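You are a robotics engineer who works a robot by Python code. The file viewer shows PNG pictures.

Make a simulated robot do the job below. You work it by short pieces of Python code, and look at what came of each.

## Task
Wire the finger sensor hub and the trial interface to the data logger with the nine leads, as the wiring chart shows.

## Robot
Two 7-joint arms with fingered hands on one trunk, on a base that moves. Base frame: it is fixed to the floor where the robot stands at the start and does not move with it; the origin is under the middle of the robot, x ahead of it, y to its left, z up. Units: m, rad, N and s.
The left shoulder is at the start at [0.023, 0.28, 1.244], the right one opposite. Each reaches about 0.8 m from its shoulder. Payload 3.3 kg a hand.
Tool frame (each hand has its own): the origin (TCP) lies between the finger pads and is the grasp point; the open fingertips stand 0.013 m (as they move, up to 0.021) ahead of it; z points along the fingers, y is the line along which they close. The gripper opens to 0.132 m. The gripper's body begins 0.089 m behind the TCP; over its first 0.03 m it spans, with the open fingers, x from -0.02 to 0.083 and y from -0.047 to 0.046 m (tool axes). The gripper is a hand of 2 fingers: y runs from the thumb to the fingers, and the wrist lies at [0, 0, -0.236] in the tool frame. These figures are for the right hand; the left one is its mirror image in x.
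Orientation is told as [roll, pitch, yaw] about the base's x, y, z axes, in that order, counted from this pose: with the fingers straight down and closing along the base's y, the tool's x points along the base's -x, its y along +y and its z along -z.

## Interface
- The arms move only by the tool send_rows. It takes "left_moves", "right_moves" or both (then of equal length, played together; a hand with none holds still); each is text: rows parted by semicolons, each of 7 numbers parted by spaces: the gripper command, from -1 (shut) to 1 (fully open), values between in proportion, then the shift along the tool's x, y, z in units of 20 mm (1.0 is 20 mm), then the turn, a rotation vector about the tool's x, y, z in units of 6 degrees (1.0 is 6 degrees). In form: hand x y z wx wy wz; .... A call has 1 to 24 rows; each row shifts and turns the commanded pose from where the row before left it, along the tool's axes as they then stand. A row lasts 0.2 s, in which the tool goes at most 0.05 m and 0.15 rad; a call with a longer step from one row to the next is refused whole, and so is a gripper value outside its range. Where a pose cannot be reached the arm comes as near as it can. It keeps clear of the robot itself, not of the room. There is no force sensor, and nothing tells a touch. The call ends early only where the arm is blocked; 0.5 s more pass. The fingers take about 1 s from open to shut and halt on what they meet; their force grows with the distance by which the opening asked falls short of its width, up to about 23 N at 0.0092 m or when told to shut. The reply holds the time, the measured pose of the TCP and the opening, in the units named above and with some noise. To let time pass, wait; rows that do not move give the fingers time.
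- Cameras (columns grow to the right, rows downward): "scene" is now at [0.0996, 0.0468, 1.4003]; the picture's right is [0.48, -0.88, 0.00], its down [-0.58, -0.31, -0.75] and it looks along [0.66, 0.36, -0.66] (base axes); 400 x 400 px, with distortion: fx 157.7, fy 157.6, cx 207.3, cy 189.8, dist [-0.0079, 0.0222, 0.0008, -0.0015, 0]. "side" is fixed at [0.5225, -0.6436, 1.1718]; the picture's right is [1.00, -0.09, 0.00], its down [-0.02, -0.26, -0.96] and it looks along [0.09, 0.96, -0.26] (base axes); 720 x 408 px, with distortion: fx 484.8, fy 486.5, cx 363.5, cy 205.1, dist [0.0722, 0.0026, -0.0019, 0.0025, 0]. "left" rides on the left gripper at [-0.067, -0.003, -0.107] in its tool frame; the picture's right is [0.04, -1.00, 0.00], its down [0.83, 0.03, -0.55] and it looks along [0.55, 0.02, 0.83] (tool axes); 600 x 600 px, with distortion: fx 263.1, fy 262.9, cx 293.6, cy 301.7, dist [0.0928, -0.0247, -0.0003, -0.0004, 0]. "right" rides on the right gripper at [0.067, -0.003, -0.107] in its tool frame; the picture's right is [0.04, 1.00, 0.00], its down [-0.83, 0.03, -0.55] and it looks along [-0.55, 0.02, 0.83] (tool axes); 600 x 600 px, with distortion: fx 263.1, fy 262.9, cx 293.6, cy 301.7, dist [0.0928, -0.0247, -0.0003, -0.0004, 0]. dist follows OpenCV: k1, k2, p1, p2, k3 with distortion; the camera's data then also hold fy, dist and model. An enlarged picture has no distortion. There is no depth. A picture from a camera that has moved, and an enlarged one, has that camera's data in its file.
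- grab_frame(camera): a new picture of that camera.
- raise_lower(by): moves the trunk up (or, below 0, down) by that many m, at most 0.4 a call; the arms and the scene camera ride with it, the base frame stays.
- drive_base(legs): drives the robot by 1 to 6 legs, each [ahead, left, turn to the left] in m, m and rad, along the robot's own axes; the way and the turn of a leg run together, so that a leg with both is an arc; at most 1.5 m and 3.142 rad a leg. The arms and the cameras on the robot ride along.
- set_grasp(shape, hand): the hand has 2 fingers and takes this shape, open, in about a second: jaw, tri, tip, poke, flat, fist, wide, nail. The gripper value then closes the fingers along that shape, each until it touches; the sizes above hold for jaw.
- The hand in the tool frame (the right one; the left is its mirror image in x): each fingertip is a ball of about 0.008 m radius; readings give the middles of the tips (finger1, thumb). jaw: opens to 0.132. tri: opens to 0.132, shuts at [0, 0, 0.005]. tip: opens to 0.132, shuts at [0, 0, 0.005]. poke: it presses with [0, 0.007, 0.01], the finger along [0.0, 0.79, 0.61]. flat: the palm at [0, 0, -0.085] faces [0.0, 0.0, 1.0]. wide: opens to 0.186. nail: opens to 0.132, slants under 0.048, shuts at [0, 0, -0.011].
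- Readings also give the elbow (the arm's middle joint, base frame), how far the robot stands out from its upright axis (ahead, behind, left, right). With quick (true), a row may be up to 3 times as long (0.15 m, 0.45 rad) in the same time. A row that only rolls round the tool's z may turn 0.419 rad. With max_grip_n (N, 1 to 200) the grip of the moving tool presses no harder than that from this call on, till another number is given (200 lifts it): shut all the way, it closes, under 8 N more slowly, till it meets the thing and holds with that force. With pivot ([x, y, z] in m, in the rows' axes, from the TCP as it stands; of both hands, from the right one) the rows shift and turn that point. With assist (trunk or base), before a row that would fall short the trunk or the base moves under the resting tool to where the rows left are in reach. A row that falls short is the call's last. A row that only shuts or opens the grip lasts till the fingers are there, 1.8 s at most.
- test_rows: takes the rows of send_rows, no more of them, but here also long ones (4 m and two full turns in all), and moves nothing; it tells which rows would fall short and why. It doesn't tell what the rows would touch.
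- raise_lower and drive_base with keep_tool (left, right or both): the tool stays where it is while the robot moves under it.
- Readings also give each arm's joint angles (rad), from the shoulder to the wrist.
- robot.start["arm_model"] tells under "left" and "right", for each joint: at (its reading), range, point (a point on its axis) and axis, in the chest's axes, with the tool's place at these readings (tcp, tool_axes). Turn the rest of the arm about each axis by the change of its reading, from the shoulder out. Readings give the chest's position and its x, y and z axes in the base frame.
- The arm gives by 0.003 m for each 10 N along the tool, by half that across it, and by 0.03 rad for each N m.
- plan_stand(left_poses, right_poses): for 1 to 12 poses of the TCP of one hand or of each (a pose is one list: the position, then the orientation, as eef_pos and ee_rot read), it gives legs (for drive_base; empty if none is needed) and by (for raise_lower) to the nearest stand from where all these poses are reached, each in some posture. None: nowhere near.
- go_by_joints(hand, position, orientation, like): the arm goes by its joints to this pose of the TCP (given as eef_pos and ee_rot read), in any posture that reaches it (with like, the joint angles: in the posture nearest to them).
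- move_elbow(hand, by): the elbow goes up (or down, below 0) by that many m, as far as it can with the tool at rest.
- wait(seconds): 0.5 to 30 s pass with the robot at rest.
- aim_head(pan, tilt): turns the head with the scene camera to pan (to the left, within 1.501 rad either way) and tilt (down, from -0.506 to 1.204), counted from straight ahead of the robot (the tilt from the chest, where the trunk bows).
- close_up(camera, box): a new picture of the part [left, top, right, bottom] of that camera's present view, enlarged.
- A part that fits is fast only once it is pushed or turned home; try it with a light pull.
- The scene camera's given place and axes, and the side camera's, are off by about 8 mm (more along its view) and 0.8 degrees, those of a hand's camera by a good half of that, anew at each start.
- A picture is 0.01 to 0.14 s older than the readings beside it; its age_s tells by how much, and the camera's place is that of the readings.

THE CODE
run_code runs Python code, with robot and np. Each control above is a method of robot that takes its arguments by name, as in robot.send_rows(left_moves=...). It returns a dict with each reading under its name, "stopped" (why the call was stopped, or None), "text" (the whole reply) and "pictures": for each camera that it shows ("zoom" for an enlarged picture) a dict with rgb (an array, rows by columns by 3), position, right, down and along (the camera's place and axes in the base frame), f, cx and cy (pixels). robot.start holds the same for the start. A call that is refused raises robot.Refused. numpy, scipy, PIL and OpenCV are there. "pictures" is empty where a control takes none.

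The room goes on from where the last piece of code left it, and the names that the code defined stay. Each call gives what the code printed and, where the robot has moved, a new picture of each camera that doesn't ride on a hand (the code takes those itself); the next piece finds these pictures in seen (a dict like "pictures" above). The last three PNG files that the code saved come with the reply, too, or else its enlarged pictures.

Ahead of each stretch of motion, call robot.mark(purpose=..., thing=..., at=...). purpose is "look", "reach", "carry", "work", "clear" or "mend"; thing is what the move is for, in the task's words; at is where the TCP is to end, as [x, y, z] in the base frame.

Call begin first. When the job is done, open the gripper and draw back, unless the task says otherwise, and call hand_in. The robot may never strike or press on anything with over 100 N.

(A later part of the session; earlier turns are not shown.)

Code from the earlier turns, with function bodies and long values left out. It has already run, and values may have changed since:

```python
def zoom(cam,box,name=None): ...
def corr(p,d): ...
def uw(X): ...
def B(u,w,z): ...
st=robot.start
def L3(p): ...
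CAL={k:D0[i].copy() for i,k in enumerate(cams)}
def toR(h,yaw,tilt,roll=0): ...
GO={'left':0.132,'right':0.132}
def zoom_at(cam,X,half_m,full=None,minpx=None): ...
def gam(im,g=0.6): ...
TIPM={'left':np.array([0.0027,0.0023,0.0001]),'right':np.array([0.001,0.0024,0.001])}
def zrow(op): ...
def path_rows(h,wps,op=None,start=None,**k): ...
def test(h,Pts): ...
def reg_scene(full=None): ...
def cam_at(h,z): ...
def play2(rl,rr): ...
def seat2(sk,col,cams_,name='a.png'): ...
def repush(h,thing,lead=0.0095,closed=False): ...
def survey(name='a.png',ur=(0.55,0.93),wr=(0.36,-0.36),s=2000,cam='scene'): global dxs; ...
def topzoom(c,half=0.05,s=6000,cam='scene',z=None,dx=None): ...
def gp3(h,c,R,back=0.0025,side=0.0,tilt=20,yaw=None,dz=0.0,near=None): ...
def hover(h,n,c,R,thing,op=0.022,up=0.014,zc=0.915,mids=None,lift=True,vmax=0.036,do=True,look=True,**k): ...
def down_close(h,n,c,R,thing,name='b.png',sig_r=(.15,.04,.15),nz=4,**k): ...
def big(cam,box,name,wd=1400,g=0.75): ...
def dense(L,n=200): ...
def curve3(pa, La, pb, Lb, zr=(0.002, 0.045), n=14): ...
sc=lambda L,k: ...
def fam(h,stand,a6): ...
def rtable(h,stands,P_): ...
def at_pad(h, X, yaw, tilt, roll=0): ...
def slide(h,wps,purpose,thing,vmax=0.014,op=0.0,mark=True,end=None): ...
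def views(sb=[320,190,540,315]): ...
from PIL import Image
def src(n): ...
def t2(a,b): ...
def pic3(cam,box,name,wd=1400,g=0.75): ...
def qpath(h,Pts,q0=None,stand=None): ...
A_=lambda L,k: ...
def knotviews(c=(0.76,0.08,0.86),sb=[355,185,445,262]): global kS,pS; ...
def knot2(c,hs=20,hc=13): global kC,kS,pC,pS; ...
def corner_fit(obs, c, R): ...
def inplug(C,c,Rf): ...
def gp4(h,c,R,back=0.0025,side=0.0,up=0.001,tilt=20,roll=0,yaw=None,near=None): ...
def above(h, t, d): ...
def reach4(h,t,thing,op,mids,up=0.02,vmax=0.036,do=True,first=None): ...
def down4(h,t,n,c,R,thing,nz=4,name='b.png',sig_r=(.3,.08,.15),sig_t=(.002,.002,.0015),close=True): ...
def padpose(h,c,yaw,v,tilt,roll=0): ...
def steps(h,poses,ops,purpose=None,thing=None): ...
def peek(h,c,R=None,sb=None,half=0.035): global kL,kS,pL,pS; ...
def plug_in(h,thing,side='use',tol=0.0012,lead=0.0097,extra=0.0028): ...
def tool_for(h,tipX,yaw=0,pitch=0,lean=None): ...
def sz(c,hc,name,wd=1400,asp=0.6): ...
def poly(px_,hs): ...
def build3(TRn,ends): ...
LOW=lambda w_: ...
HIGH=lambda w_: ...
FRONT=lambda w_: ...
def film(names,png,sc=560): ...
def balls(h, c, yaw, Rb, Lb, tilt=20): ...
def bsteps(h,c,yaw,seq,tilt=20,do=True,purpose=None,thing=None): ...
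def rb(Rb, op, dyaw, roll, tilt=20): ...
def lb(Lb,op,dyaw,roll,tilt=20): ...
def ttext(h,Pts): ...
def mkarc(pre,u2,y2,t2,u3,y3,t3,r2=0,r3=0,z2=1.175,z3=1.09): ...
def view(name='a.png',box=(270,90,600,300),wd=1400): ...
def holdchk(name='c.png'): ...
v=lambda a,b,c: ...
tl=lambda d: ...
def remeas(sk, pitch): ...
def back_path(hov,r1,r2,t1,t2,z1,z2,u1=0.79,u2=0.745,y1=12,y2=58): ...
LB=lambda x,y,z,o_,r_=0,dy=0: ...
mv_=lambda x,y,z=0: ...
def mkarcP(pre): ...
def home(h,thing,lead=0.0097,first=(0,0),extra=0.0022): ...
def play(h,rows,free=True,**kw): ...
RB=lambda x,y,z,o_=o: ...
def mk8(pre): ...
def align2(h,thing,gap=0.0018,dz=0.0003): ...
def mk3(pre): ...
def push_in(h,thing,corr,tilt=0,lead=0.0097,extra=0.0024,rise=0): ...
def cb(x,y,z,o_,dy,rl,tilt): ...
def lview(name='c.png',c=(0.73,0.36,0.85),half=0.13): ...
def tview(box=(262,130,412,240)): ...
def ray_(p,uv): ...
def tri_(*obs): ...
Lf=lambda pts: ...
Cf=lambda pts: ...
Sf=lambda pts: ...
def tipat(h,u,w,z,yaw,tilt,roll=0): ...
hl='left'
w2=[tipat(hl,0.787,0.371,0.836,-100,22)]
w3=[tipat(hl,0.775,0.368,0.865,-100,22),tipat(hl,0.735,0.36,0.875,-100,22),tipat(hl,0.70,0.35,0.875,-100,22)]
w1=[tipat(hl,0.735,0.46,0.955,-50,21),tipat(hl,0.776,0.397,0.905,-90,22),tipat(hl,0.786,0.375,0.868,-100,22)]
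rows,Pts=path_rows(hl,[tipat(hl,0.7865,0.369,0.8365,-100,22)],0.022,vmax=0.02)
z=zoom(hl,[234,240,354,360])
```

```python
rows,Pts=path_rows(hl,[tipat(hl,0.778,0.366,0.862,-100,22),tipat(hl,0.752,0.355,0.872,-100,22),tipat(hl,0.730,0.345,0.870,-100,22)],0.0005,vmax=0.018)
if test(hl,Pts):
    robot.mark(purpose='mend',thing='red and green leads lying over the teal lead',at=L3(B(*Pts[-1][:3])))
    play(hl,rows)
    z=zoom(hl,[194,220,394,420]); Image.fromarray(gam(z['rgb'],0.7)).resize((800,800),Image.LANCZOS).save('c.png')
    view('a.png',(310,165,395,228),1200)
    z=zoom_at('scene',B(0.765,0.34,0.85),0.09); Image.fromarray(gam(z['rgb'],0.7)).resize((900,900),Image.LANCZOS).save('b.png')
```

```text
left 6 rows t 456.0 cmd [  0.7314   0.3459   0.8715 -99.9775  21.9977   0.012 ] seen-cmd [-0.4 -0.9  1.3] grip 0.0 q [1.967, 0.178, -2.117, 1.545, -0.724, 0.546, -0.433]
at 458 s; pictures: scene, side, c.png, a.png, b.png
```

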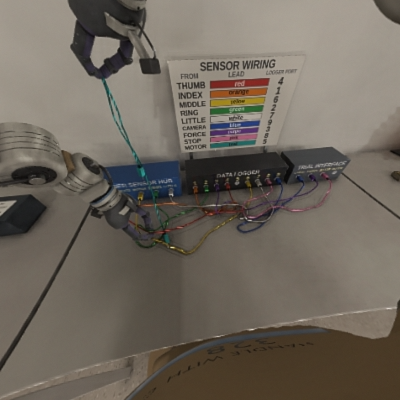

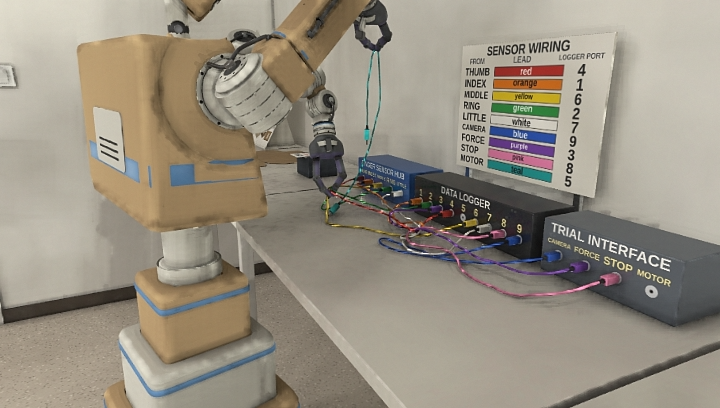

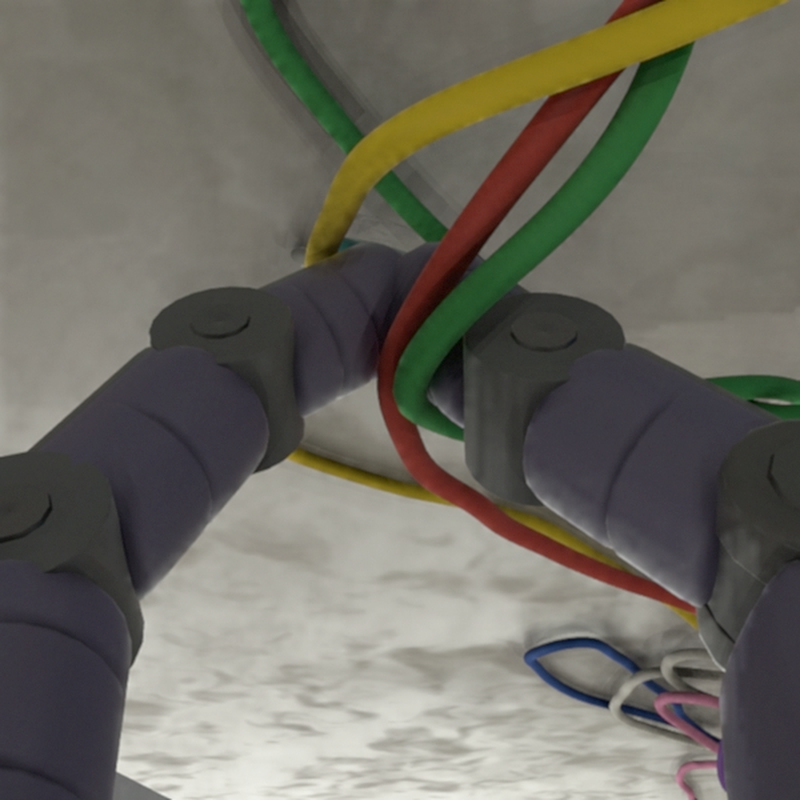

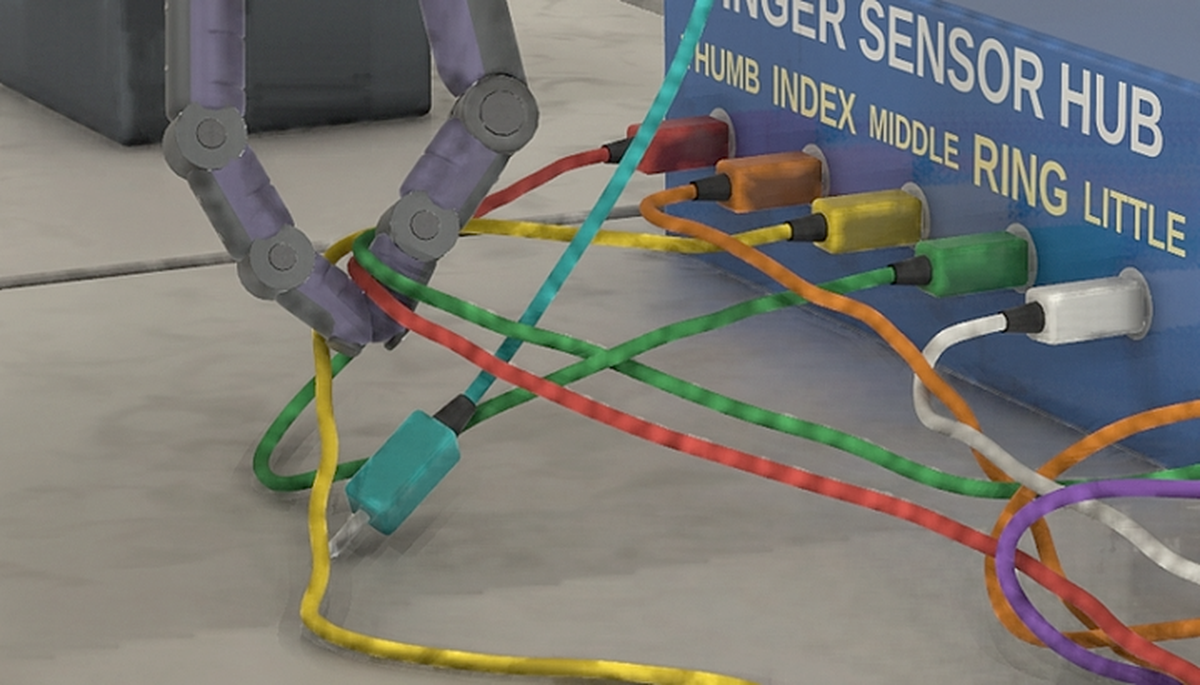

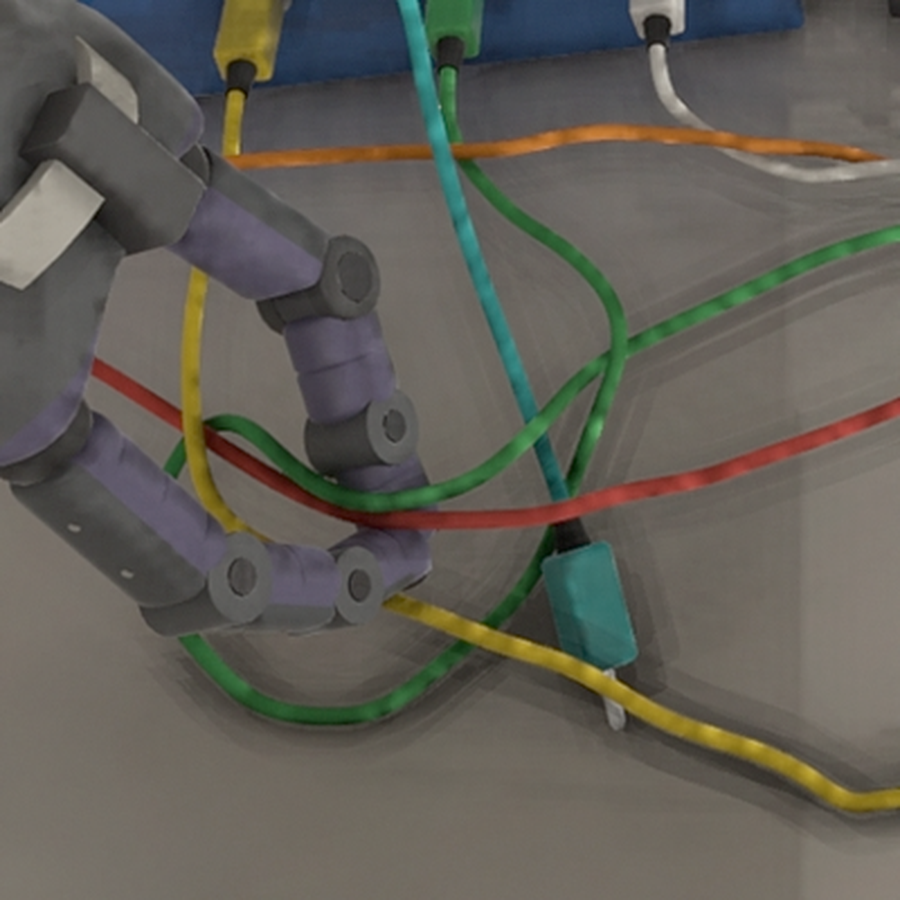

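```python
pS,kS=pic3('side',[310,165,395,228],'a.png',1200)
dxs,fs_=reg_scene()
z=zoom_at('scene',B(0.765,0.34,0.85),0.09,fs_); pC=corr(corr(z,CAL['c']),dxs); kC=z['rgb'].shape[1]/900
print('tip',tri_((pS,kS,(331,557)),(pC,kC,(619,728))))
print('boot top',tri_((pS,kS,(468,400)),(pC,kC,(566,515))))
redC=[(370,519),(440,521),(520,516),(600,499),(700,477),(800,444),(900,405)]
redS=[(353,268),(380,298),(440,337),(500,368),(570,402),(660,438),(760,468),(880,500),(990,545)]
g2C=[(340,497),(400,501),(460,486),(520,447),(570,392),(620,352),(700,318),(800,270),(900,233)]
g2S=[(365,255),(410,290),(480,318),(560,340),(620,365),(700,400),(780,425),(860,445),(940,482),(1010,490)]
grC=[(450,70),(452,130),(490,195),(560,245),(610,295),(620,350),(600,420),(575,480),(545,545),(500,615),(430,675),(350,715)]
grS=[(892,273),(820,290),(730,315),(650,342),(600,362),(540,388),(480,413),(420,440),(360,465),(290,483)]
teC=[(566,515),(545,450),(515,370),(480,275),(450,185),(425,85),(408,0)]
teS=[(468,400),(505,352),(550,290),(600,212),(650,125),(690,45),(705,0)]
R3={}
for n,a,b in [('red',redC,redS),('g2',g2C,g2S),('gr',grC,grS),('te',teC,teS)]:
    R3[n]=curve3(pC,Cf(a),pS,Sf(b),zr=(0.002,0.075 if n!='te' else 0.2),n=14); print(n); print(R3[n].round(4))
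```

```text
scene reg 3 [-0.2  0.6 -0.3 -1.3  0.6 -0.2]
tip (array([0.7027, 0.3052, 0.8244]), [np.float64(0.2), np.float64(0.2)])
boot top (array([0.741 , 0.3124, 0.8556]), [np.float64(0.8), np.float64(0.8)])
red
[[0.7315 0.3492 0.053  0.2092]
 [0.7303 0.3404 0.0521 0.2968]
 [0.7285 0.3312 0.0527 0.1621]
 [0.728  0.3224 0.0521 0.3279]
 [0.7289 0.3138 0.0509 0.1678]
 [0.7305 0.3053 0.0497 0.1057]
 [0.7323 0.2967 0.0485 0.1867]
 [0.7336 0.2879 0.0476 0.2853]
 [0.7353 0.2791 0.0467 0.2812]
 [0.738  0.2704 0.0452 0.2196]
 [0.7414 0.2617 0.0434 0.0485]
 [0.7452 0.2529 0.0416 0.2457]
 [0.7487 0.244  0.0404 0.3618]
 [0.7525 0.2349 0.0389 0.4495]]
g2
[[0.7352 0.3549 0.0572 0.0944]
 [0.7313 0.3437 0.059  0.0865]
 [0.7336 0.3344 0.056  0.3033]
 [0.7395 0.3262 0.0521 0.241 ]
 [0.748  0.319  0.0488 0.2669]
 [0.7588 0.313  0.0455 0.3837]
 [0.7707 0.3067 0.0407 0.2326]
 [0.781  0.2986 0.0353 0.1766]
 [0.7871 0.2885 0.0323 0.2824]
 [0.7925 0.2778 0.0302 0.3196]
 [0.7983 0.2671 0.029  0.4357]
 [0.8036 0.2561 0.0287 0.3468]
 [0.8084 0.2447 0.0281 0.246 ]
 [0.8119 0.2327 0.0269 0.2754]]
gr
[[0.8755 0.3483 0.0389 0.229 ]
 [0.8541 0.3461 0.0374 0.2953]
 [0.8333 0.3363 0.0383 0.4775]
 [0.8169 0.3225 0.0404 0.4679]
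 [0.8012 0.3083 0.0431 0.1856]
 [0.7843 0.3    0.0428 0.3912]
 [0.7694 0.3012 0.0386 0.3594]
 [0.7576 0.307  0.0329 0.1888]
 [0.7465 0.3133 0.0272 0.262 ]
 [0.7361 0.3201 0.0215 0.3719]
 [0.7274 0.3287 0.0152 0.2431]
 [0.721  0.3395 0.0095 0.251 ]
 [0.7167 0.3521 0.0047 0.489 ]
 [0.7136 0.3651 0.002  8.8566]]
te
[[ 0.7404  0.3126  0.0302  3.8096]
 [ 0.7477  0.3146  0.0356  0.3431]
 [ 0.7549  0.3169  0.0413  0.27  ]
 [ 0.7618  0.3194  0.0473  0.1122]
 [ 0.7688  0.3218  0.0533  0.3544]
 [ 0.7753  0.3241  0.0599  0.3304]
 [ 0.7818  0.3263  0.0665  0.1416]
 [ 0.7881  0.3283  0.0734  0.2879]
 [ 0.7942  0.33    0.0806  0.1624]
 [ 0.8     0.3313  0.0881  0.1894]
 [ 0.8056  0.3322  0.0959  0.2162]
 [ 0.8106  0.3326  0.1043  0.2886]
 [ 0.8145  0.3325  0.1136  0.0726]
 [ 0.8207  0.3331  0.1205 13.5459]]
at 460 s; pictures: a.png
```

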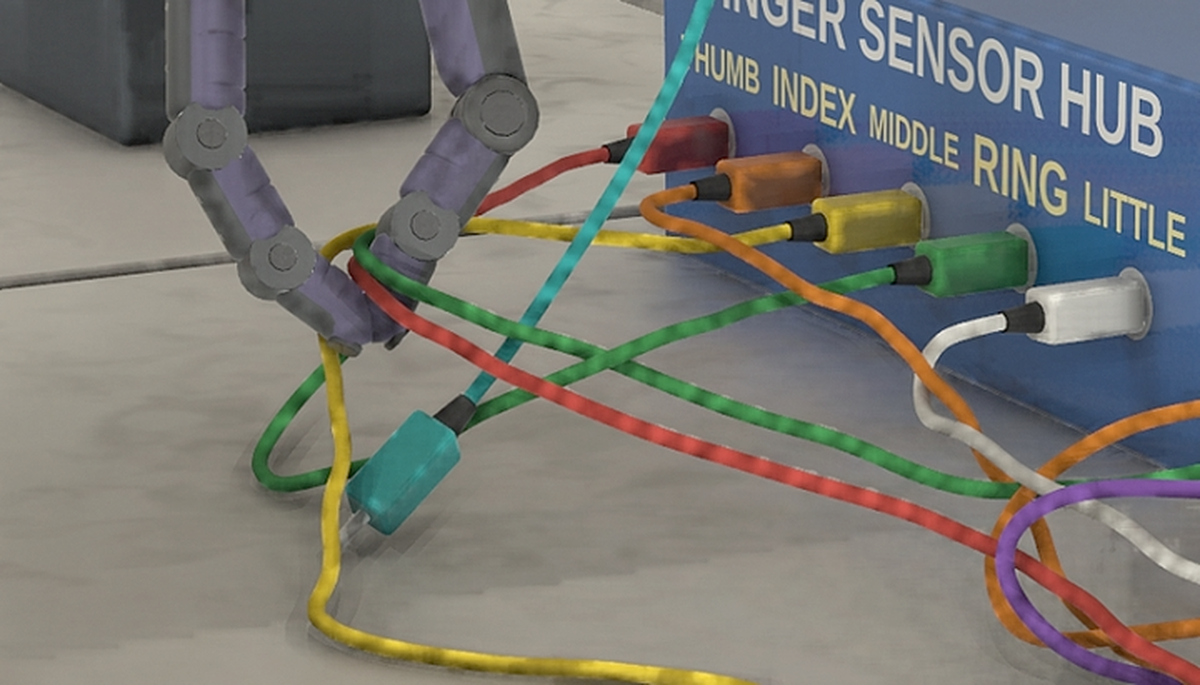

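```python
rows,Pts=path_rows(hl,[tipat(hl,0.727,0.325,0.882,-100,22),tipat(hl,0.727,0.300,0.886,-100,22)],0.0005,vmax=0.016)
if test(hl,Pts):
    robot.mark(purpose='mend',thing='red and green leads lying over the teal lead',at=L3(B(*Pts[-1][:3])))
    play(hl,rows)
    z=zoom(hl,[174,180,414,420]); Image.fromarray(gam(z['rgb'],0.7)).resize((800,800),Image.LANCZOS).save('c.png')
    pS,kS=pic3('side',[310,165,395,228],'a.png',1200)
    z=zoom_at('scene',B(0.765,0.33,0.85),0.09); Image.fromarray(gam(z['rgb'],0.7)).resize((900,900),Image.LANCZOS).save('b.png')
```

```text
left 5 rows t 461.5 cmd [   0.7284    0.3014    0.8869 -100.0037   22.002    -0.0364] seen-cmd [-0.6  0.7 -0.6] grip 0.0 q [1.977, 0.077, -2.053, 1.506, -0.752, 0.553, -0.351]
at 462 s; pictures: scene, side, c.png, a.png, b.png
```

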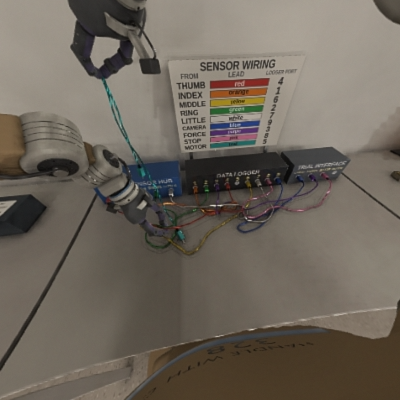

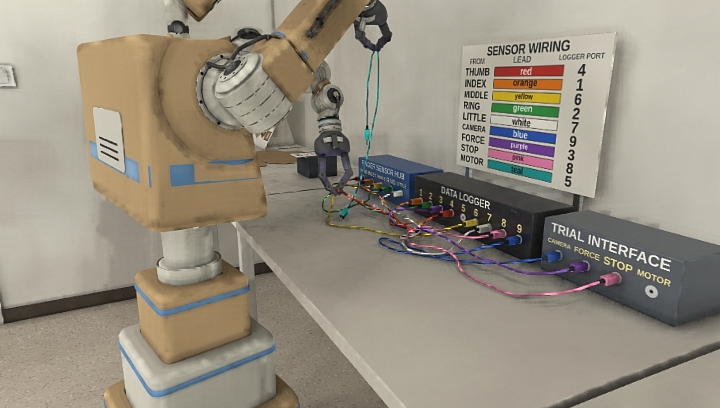

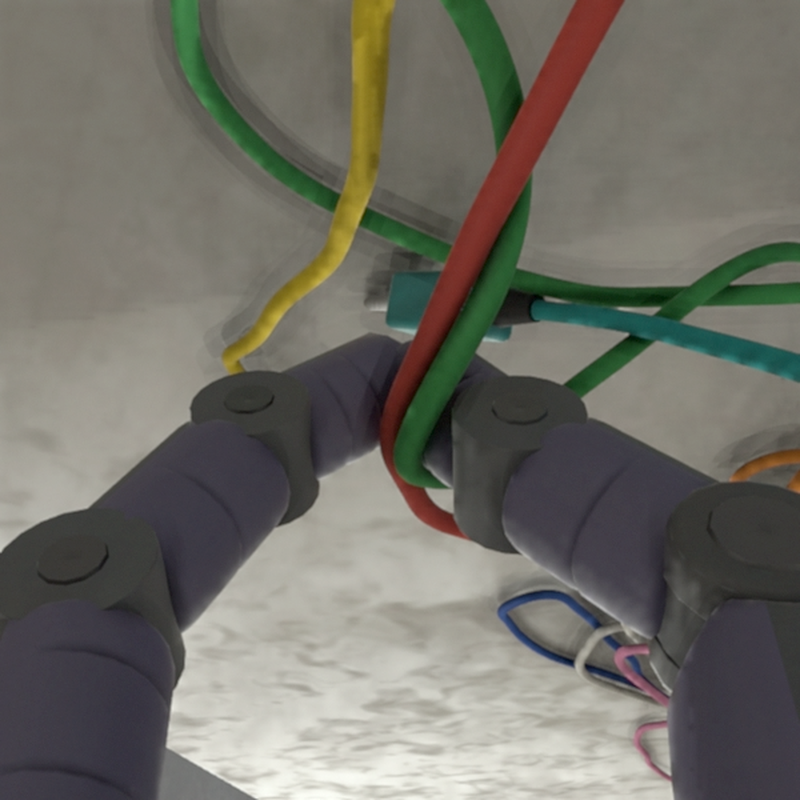

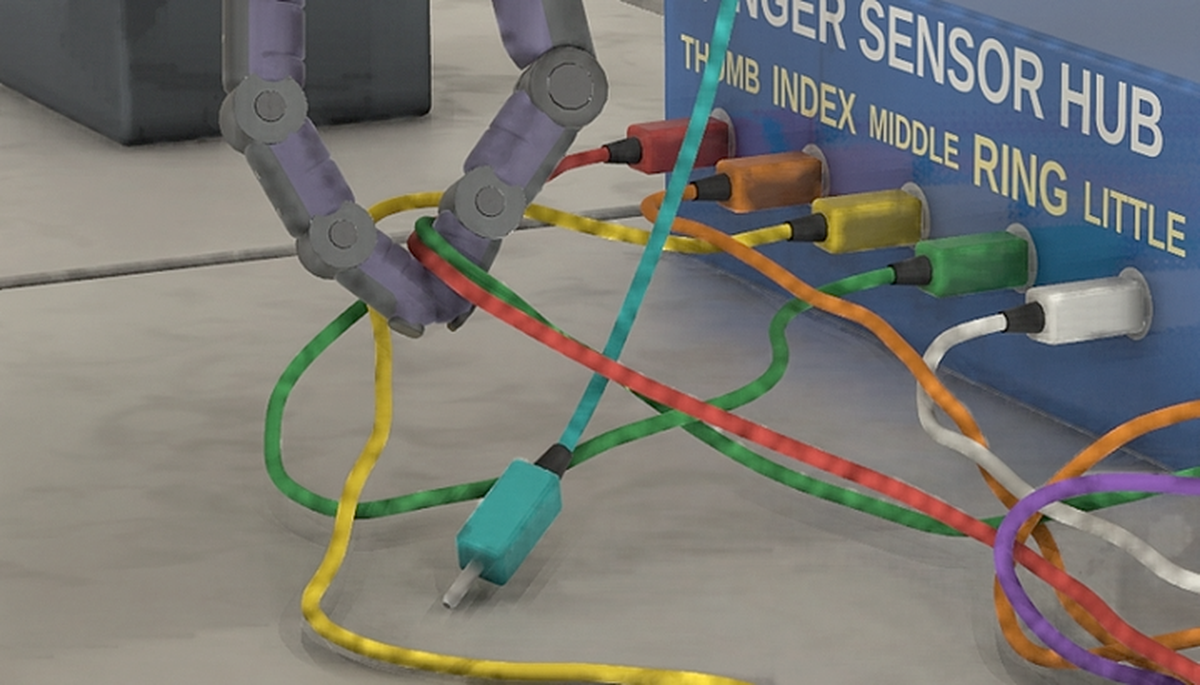

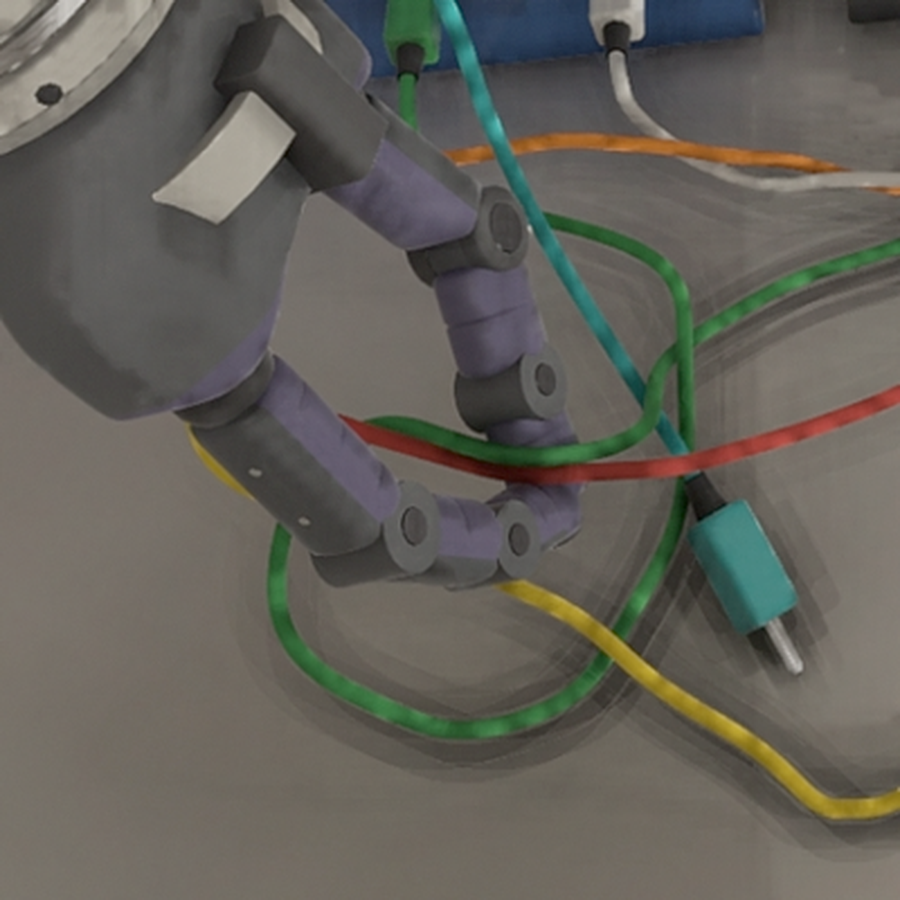

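```python
dxs,fs_=reg_scene()
z=zoom_at('scene',B(0.765,0.33,0.85),0.09,fs_); pC=corr(corr(z,CAL['c']),dxs); kC=z['rgb'].shape[1]/900
print('tip',tri_((pS,kS,(447,606)),(pC,kC,(797,672))))
print('boot top',tri_((pS,kS,(563,447)),(pC,kC,(695,478))))
redC=[(480,465),(560,475),(640,470),(700,461),(780,437),(850,410),(900,392)]
redS=[(415,245),(445,272),(500,307),(560,342),(620,374),(700,410),(780,445),(880,485),(990,540)]
g2C=[(480,450),(550,456),(610,445),(645,422),(655,385),(672,352),(720,322),(800,280),(900,245)]
g2S=[(425,228),(460,262),(510,295),(560,337),(610,370),(660,405),(720,445),(790,483),(880,508),(950,527),(990,524)]
grC=[(550,217),(620,237),(670,272),(684,320),(686,400),(683,470),(670,540),(640,610),(590,680),(520,722),(450,728)]
grS=[(800,305),(778,330),(778,365),(755,390),(700,412),(640,428),(575,455),(500,485),(420,500),(350,511),(300,497)]
teC=[(695,478),(660,420),(610,345),(560,260),(515,180),(480,90),(447,0)]
teS=[(563,447),(590,400),(620,330),(655,245),(685,160),(710,75),(728,0)]
for n,a,b in [('red',redC,redS),('g2',g2C,g2S),('gr',grC,grS),('te',teC,teS)]:
    R3[n]=curve3(pC,Cf(a),pS,Sf(b),zr=(0.002,0.085 if n!='te' else 0.2),n=14); print(n); print(R3[n].round(4))
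z=zoom_at('left',B(0.755,0.28,0.855),0.045); Image.fromarray(gam(z['rgb'],0.7)).resize((900,900),Image.LANCZOS).save('c.png')
pic3('side',[335,192,371,224],'b.png',1000);
```

```text
scene reg 3 [-0.2  0.6 -0.4 -1.4  0.6 -0.4]
tip (array([0.7085, 0.2525, 0.8257]), [np.float64(0.1), np.float64(0.1)])
boot top (array([0.7469, 0.2717, 0.8533]), [np.float64(0.3), np.float64(0.3)])
red
[[0.7331 0.3128 0.0656 0.0213]
 [0.7279 0.3047 0.0692 0.1173]
 [0.7256 0.2974 0.0701 0.1378]
 [0.7247 0.2904 0.0698 0.3614]
 [0.7245 0.2835 0.0692 0.3707]
 [0.7246 0.2765 0.0686 0.1633]
 [0.7253 0.2696 0.0677 0.2696]
 [0.7266 0.2628 0.0665 0.2046]
 [0.729  0.256  0.0647 0.1004]
 [0.7324 0.2493 0.062  0.2674]
 [0.7362 0.2426 0.0593 0.332 ]
 [0.7399 0.2357 0.0569 0.1756]
 [0.7432 0.2286 0.0551 0.3943]
 [0.7461 0.2214 0.0536 0.3925]]
g2
[[0.7331 0.3115 0.0713 0.1449]
 [0.7291 0.3027 0.0734 0.2081]
 [0.7282 0.2947 0.0728 0.2139]
 [0.7302 0.2873 0.0701 0.2441]
 [0.736  0.2802 0.0653 0.3523]
 [0.7543 0.2787 0.0494 0.2316]
 [0.7762 0.2788 0.0329 0.1127]
 [0.7918 0.2742 0.0212 0.3793]
 [0.8005 0.2661 0.0152 0.1803]
 [0.8064 0.2573 0.0131 0.2909]
 [0.8114 0.2484 0.0125 0.1154]
 [0.8161 0.2393 0.0116 0.3496]
 [0.8194 0.2296 0.0113 0.1253]
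 [0.8198 0.2191 0.0128 0.3272]]
gr
[[0.822  0.3065 0.0389 0.3697]
 [0.8152 0.2931 0.0392 0.1518]
 [0.8072 0.2802 0.0368 0.3839]
 [0.7943 0.2741 0.0335 0.1602]
 [0.779  0.2733 0.0311 0.4136]
 [0.7645 0.2738 0.029  0.2391]
 [0.7517 0.275  0.0251 0.3697]
 [0.74   0.2777 0.0206 0.425 ]
 [0.7287 0.2823 0.0176 0.2632]
 [0.7183 0.2883 0.0152 0.1951]
 [0.7098 0.2959 0.0122 0.3417]
 [0.7036 0.3057 0.0104 0.27  ]
 [0.6999 0.3168 0.0113 0.1274]
 [0.7037 0.3303 0.0065 4.6489]]
te
[[ 0.7467  0.2718  0.0281  1.509 ]
 [ 0.7537  0.2759  0.0335  0.3135]
 [ 0.7602  0.2803  0.0395  0.2576]
 [ 0.7663  0.2848  0.0458  0.3158]
 [ 0.7721  0.2889  0.0527  0.2766]
 [ 0.778   0.2928  0.0596  0.2882]
 [ 0.7837  0.2965  0.0668  0.3163]
 [ 0.7891  0.3001  0.0743  0.1557]
 [ 0.7942  0.3035  0.0821  0.1605]
 [ 0.7989  0.306   0.0905  0.3819]
 [ 0.803   0.3077  0.0998  0.3705]
 [ 0.8065  0.3088  0.1097  0.2883]
 [ 0.81    0.31    0.1193  0.3567]
 [ 0.8173  0.3127  0.1247 16.2256]]
at 462 s; pictures: c.png, b.png
```

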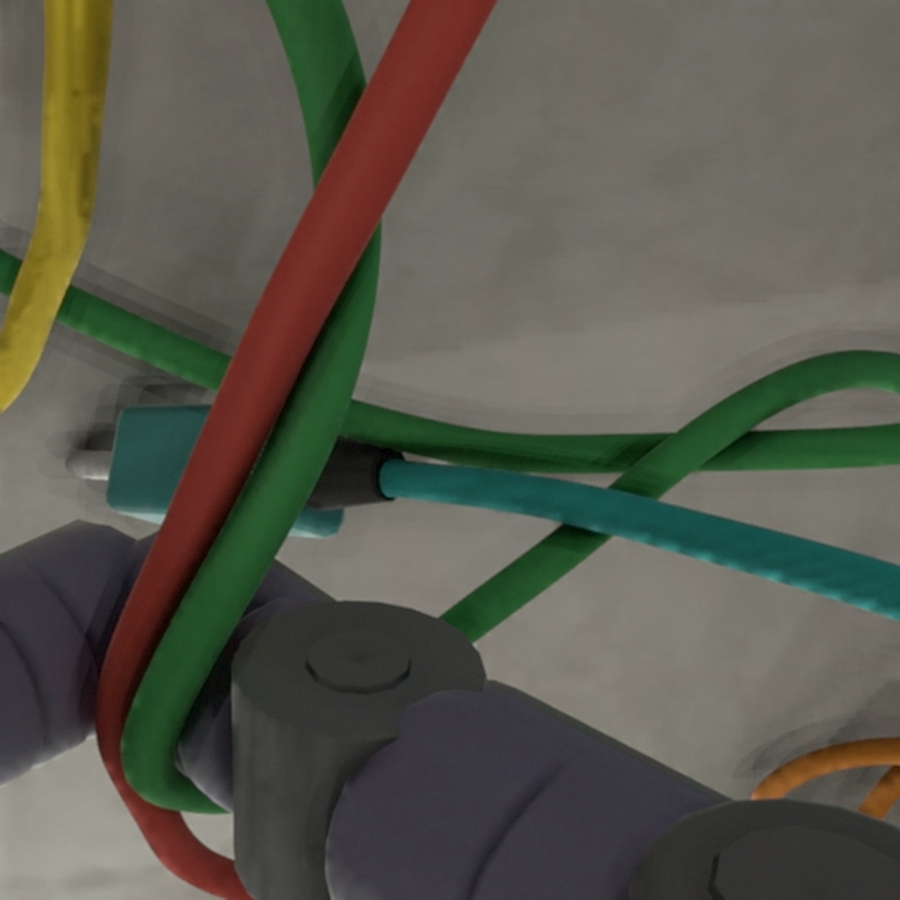

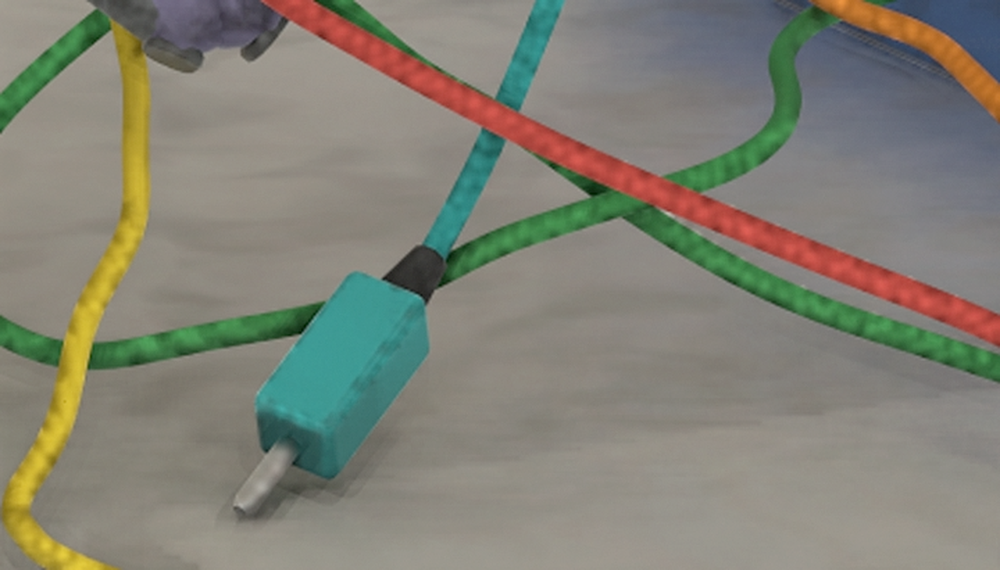

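```python
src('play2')
rl,Pl=path_rows(hl,[tipat(hl,0.722,0.280,0.880,-100,22),tipat(hl,0.718,0.262,0.866,-100,22)],0.0005,n=7)
rr,Pr=path_rows('right',[(0.868,0.362,1.252,41,55,7),(0.866,0.372,1.285,42,58,6)],0.0,n=7)
print(test(hl,Pl),test('right',Pr)); print(Pl.round(3)); print(Pr.round(3))
```

```text
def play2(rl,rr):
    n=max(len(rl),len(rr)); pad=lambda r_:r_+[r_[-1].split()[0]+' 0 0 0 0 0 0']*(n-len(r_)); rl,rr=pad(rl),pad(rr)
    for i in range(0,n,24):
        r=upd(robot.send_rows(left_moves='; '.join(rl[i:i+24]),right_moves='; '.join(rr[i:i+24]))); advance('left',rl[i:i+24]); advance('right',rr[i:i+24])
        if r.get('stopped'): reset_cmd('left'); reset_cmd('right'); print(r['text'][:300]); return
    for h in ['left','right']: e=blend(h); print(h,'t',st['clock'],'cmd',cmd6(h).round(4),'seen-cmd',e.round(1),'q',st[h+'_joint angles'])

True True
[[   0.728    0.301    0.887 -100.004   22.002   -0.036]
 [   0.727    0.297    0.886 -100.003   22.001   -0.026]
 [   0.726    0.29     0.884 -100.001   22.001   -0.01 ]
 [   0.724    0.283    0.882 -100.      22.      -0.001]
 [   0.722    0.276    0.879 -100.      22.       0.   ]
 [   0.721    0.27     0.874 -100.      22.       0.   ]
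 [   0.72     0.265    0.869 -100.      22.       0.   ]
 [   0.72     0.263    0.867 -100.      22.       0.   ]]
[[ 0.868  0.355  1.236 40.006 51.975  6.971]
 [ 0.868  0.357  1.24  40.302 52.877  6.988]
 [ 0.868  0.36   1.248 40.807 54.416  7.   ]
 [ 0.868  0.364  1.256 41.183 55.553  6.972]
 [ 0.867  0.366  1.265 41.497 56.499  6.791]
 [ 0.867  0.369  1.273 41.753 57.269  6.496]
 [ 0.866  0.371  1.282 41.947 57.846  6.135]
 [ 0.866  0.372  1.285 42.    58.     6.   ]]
at 462 s; pictures: scene, side
```

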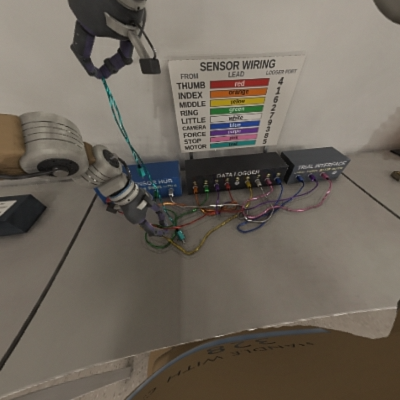

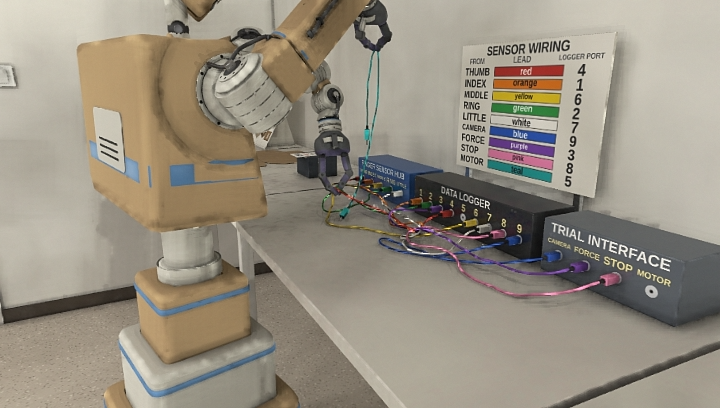

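```python
robot.mark(purpose='mend',thing='teal lead',at=L3(B(*Pr[-1][:3])))
play2(rl,rr)
pS,kS=pic3('side',[310,160,395,228],'a.png',1200)
z=zoom_at('scene',B(0.765,0.29,0.86),0.08); Image.fromarray(gam(z['rgb'],0.7)).resize((900,900),Image.LANCZOS).save('b.png')
z=zoom_at('left',B(0.765,0.285,0.865),0.06); Image.fromarray(gam(z['rgb'],0.7)).resize((900,900),Image.LANCZOS).save('c.png')
```

```text
left t 463.4 cmd [  0.7199   0.2628   0.8669 -99.9908  22.0241  -0.0304] seen-cmd [ 1.1 -1.1 -0.5] q [1.922, -0.021, -2.03, 1.47, -0.745, 0.494, -0.297]
right t 463.4 cmd [ 0.8661  0.3719  1.2851 42.0926 58.0108  6.0223] seen-cmd [ 0.2 -0.5  0.4] q [2.412, 0.049, -1.562, 1.093, -1.052, 0.175, 0.74]
at 466 s; pictures: scene, side, a.png, b.png, c.png
```

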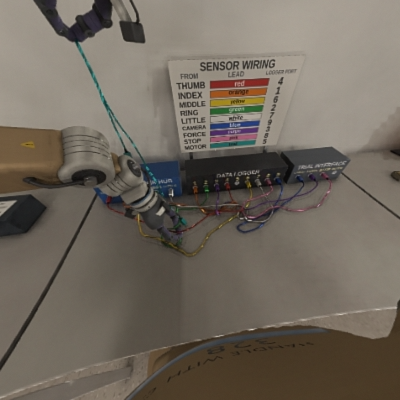

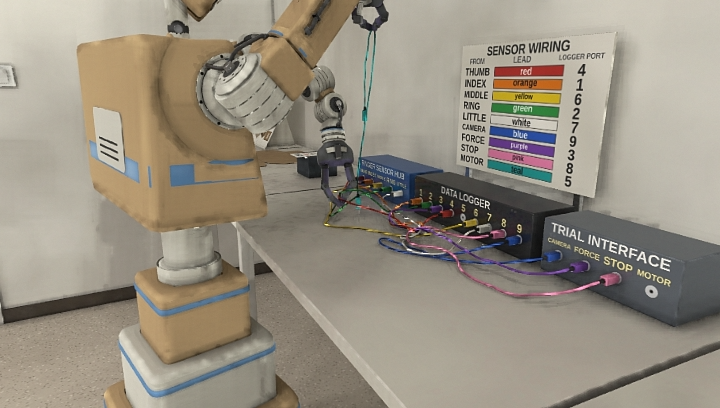

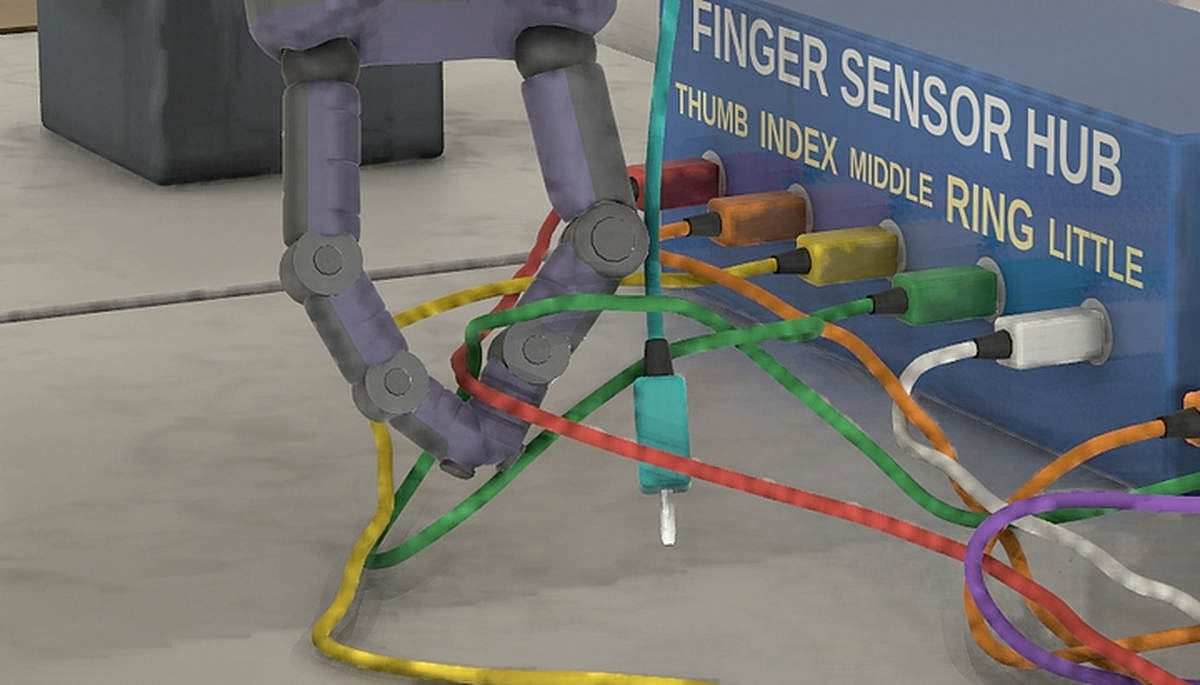

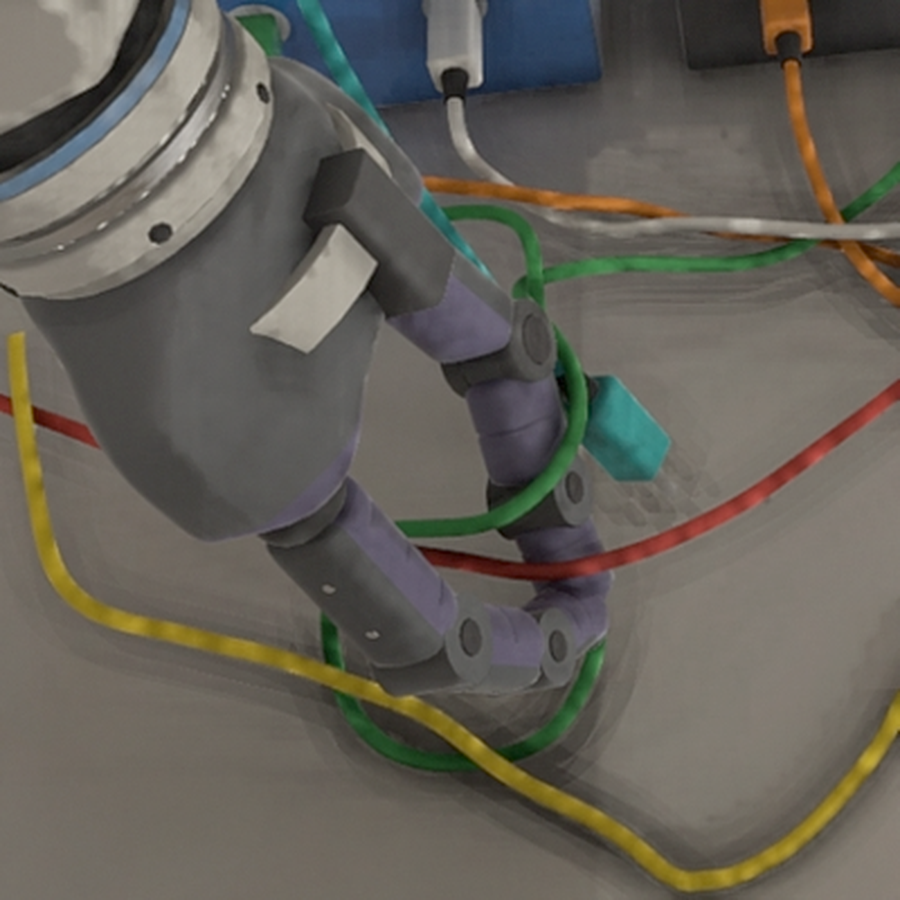

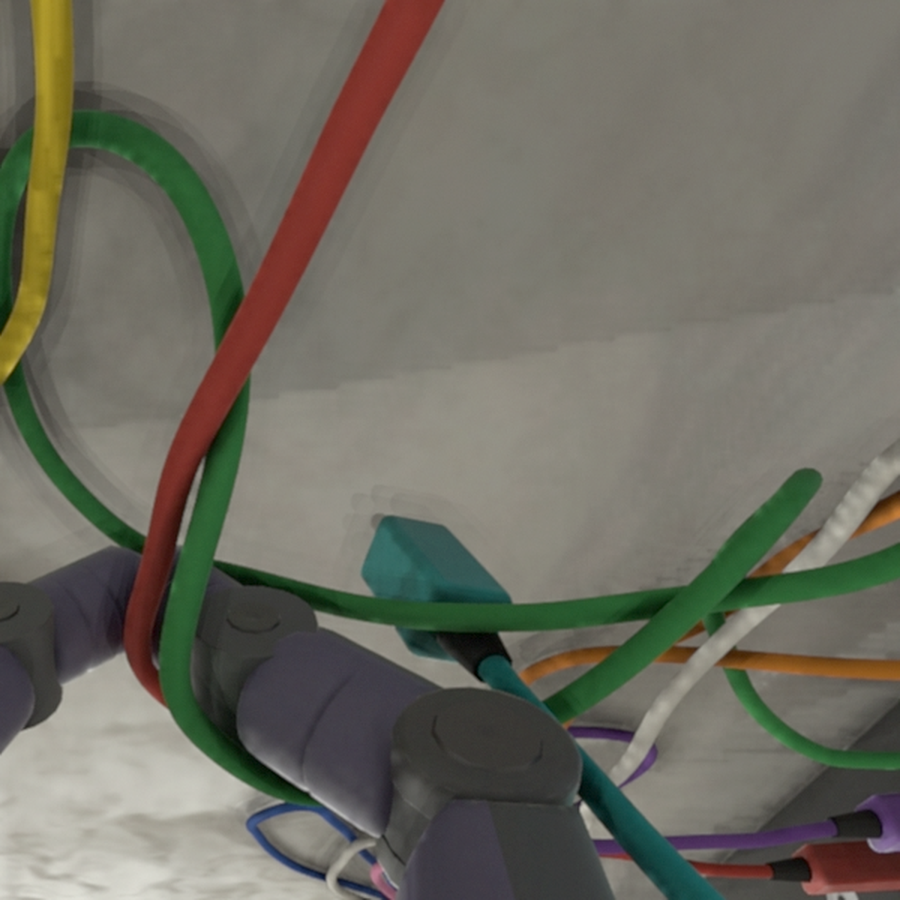

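```python
dxs,fs_=reg_scene()
z=zoom_at('scene',B(0.765,0.29,0.86),0.08,fs_); pC=corr(corr(z,CAL['c']),dxs); kC=z['rgb'].shape[1]/900
z=zoom_at('left',B(0.765,0.285,0.865),0.06); pL=cam_at('left',z); kL=z['rgb'].shape[1]/900; Image.fromarray(gam(z['rgb'],0.7)).resize((900,900),Image.LANCZOS).save('c.png')
pS,kS=pic3('side',[310,160,395,228],'a.png',1200)
Lf=lambda pts:np.array(pts,float)*kL
print('boot top',tri_((pS,kS,(656,341)),(pL,kL,(492,668))))
print('body end',tri_((pS,kS,(666,486)),(pC,kC,(643,455))))
g2C=[(400,528),(480,523),(540,490),(575,440),(580,390),(560,340),(525,300),(530,283),(600,265),(700,263),(800,248)]
g2S=[(472,360),(480,325),(540,308),(620,300),(690,310),(740,338),(800,390),(880,450),(930,500),(975,520)]
grL=[(10,380),(50,470),(130,540),(230,572),(350,605),(470,618),(600,607),(720,597),(900,562)]
grS=[(370,560),(430,530),(500,480),(570,420),(640,370),(700,342),(760,333),(820,325)]
g2L=[(550,715),(620,665),(700,590),(760,525),(808,480)]
teL=[(492,668),(540,715),(600,790),(660,860),(700,900)]; teS=[(656,341),(653,280),(653,200),(660,100),(672,0)]
print('g2');print(curve3(pC,Cf(g2C),pS,Sf(g2S),zr=(0.002,0.1),n=16).round(4))
print('g2 L');print(curve3(pL,Lf(g2L),pS,Sf(g2S),zr=(0.002,0.1),n=6).round(4))
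print('gr');print(curve3(pL,Lf(grL),pS,Sf(grS),zr=(0.002,0.1),n=14).round(4))
print('te');print(curve3(pL,Lf(teL),pS,Sf(teS),zr=(0.04,0.14),n=5).round(4))
```

```text
scene reg 3 [-0.   0.6 -0.2 -1.4  0.6 -0.4]
boot top (array([0.7673, 0.261 , 0.8851]), [np.float64(0.0), np.float64(0.0)])
body end (array([0.7622, 0.2454, 0.8524]), [np.float64(0.2), np.float64(0.2)])
g2
[[0.7332 0.2971 0.0548 0.2808]
 [0.7288 0.2867 0.0587 0.199 ]
 [0.7256 0.2763 0.065  0.2783]
 [0.7263 0.2672 0.0698 0.1687]
 [0.7311 0.2598 0.0725 0.3113]
 [0.74   0.2554 0.0734 0.2972]
 [0.7516 0.2547 0.0734 0.3   ]
 [0.7655 0.2582 0.0707 0.3964]
 [0.78   0.2667 0.0653 0.2938]
 [0.8091 0.2684 0.0428 0.129 ]
 [0.8176 0.2585 0.0347 0.2536]
 [0.8146 0.2461 0.0356 0.1386]
 [0.8144 0.2351 0.0341 0.1026]
 [0.8229 0.2249 0.0227 0.2753]
 [0.8257 0.2138 0.0194 0.0118]
 [0.8249 0.2015 0.0215 1.1668]]
g2 L
[[0.7725 0.2617 0.0683 0.4209]
 [0.7797 0.2653 0.0653 0.2992]
 [0.7857 0.2701 0.0623 0.0742]
 [0.7906 0.2758 0.0596 0.1611]
 [0.8299 0.2246 0.017  0.0684]
 [0.8377 0.2316 0.0128 0.0846]]
gr
[[0.7012 0.2827 0.008  0.2096]
 [0.7027 0.2716 0.0137 0.3638]
 [0.709  0.2624 0.0206 0.3612]
 [0.7196 0.2587 0.0284 0.0978]
 [0.7318 0.2598 0.0359 0.4549]
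 [0.7428 0.2605 0.0425 0.2832]
 [0.7531 0.2615 0.0482 0.1977]
 [0.763  0.2628 0.0521 0.4888]
 [0.7722 0.2653 0.0548 0.3458]
 [0.781  0.2674 0.0563 0.3721]
 [0.79   0.2676 0.0569 0.5351]
 [0.7989 0.2674 0.0572 0.5015]
 [0.8076 0.2674 0.0569 0.4769]
 [0.8154 0.2691 0.0563 0.2444]]
te
[[0.7673 0.2611 0.0601 0.2825]
 [0.7701 0.2675 0.0721 0.5265]
 [0.7719 0.2715 0.082  0.4181]
 [0.7737 0.2746 0.0901 0.6227]
 [0.7753 0.2785 0.097  0.9662]]
at 471 s; pictures: c.png, a.png
```

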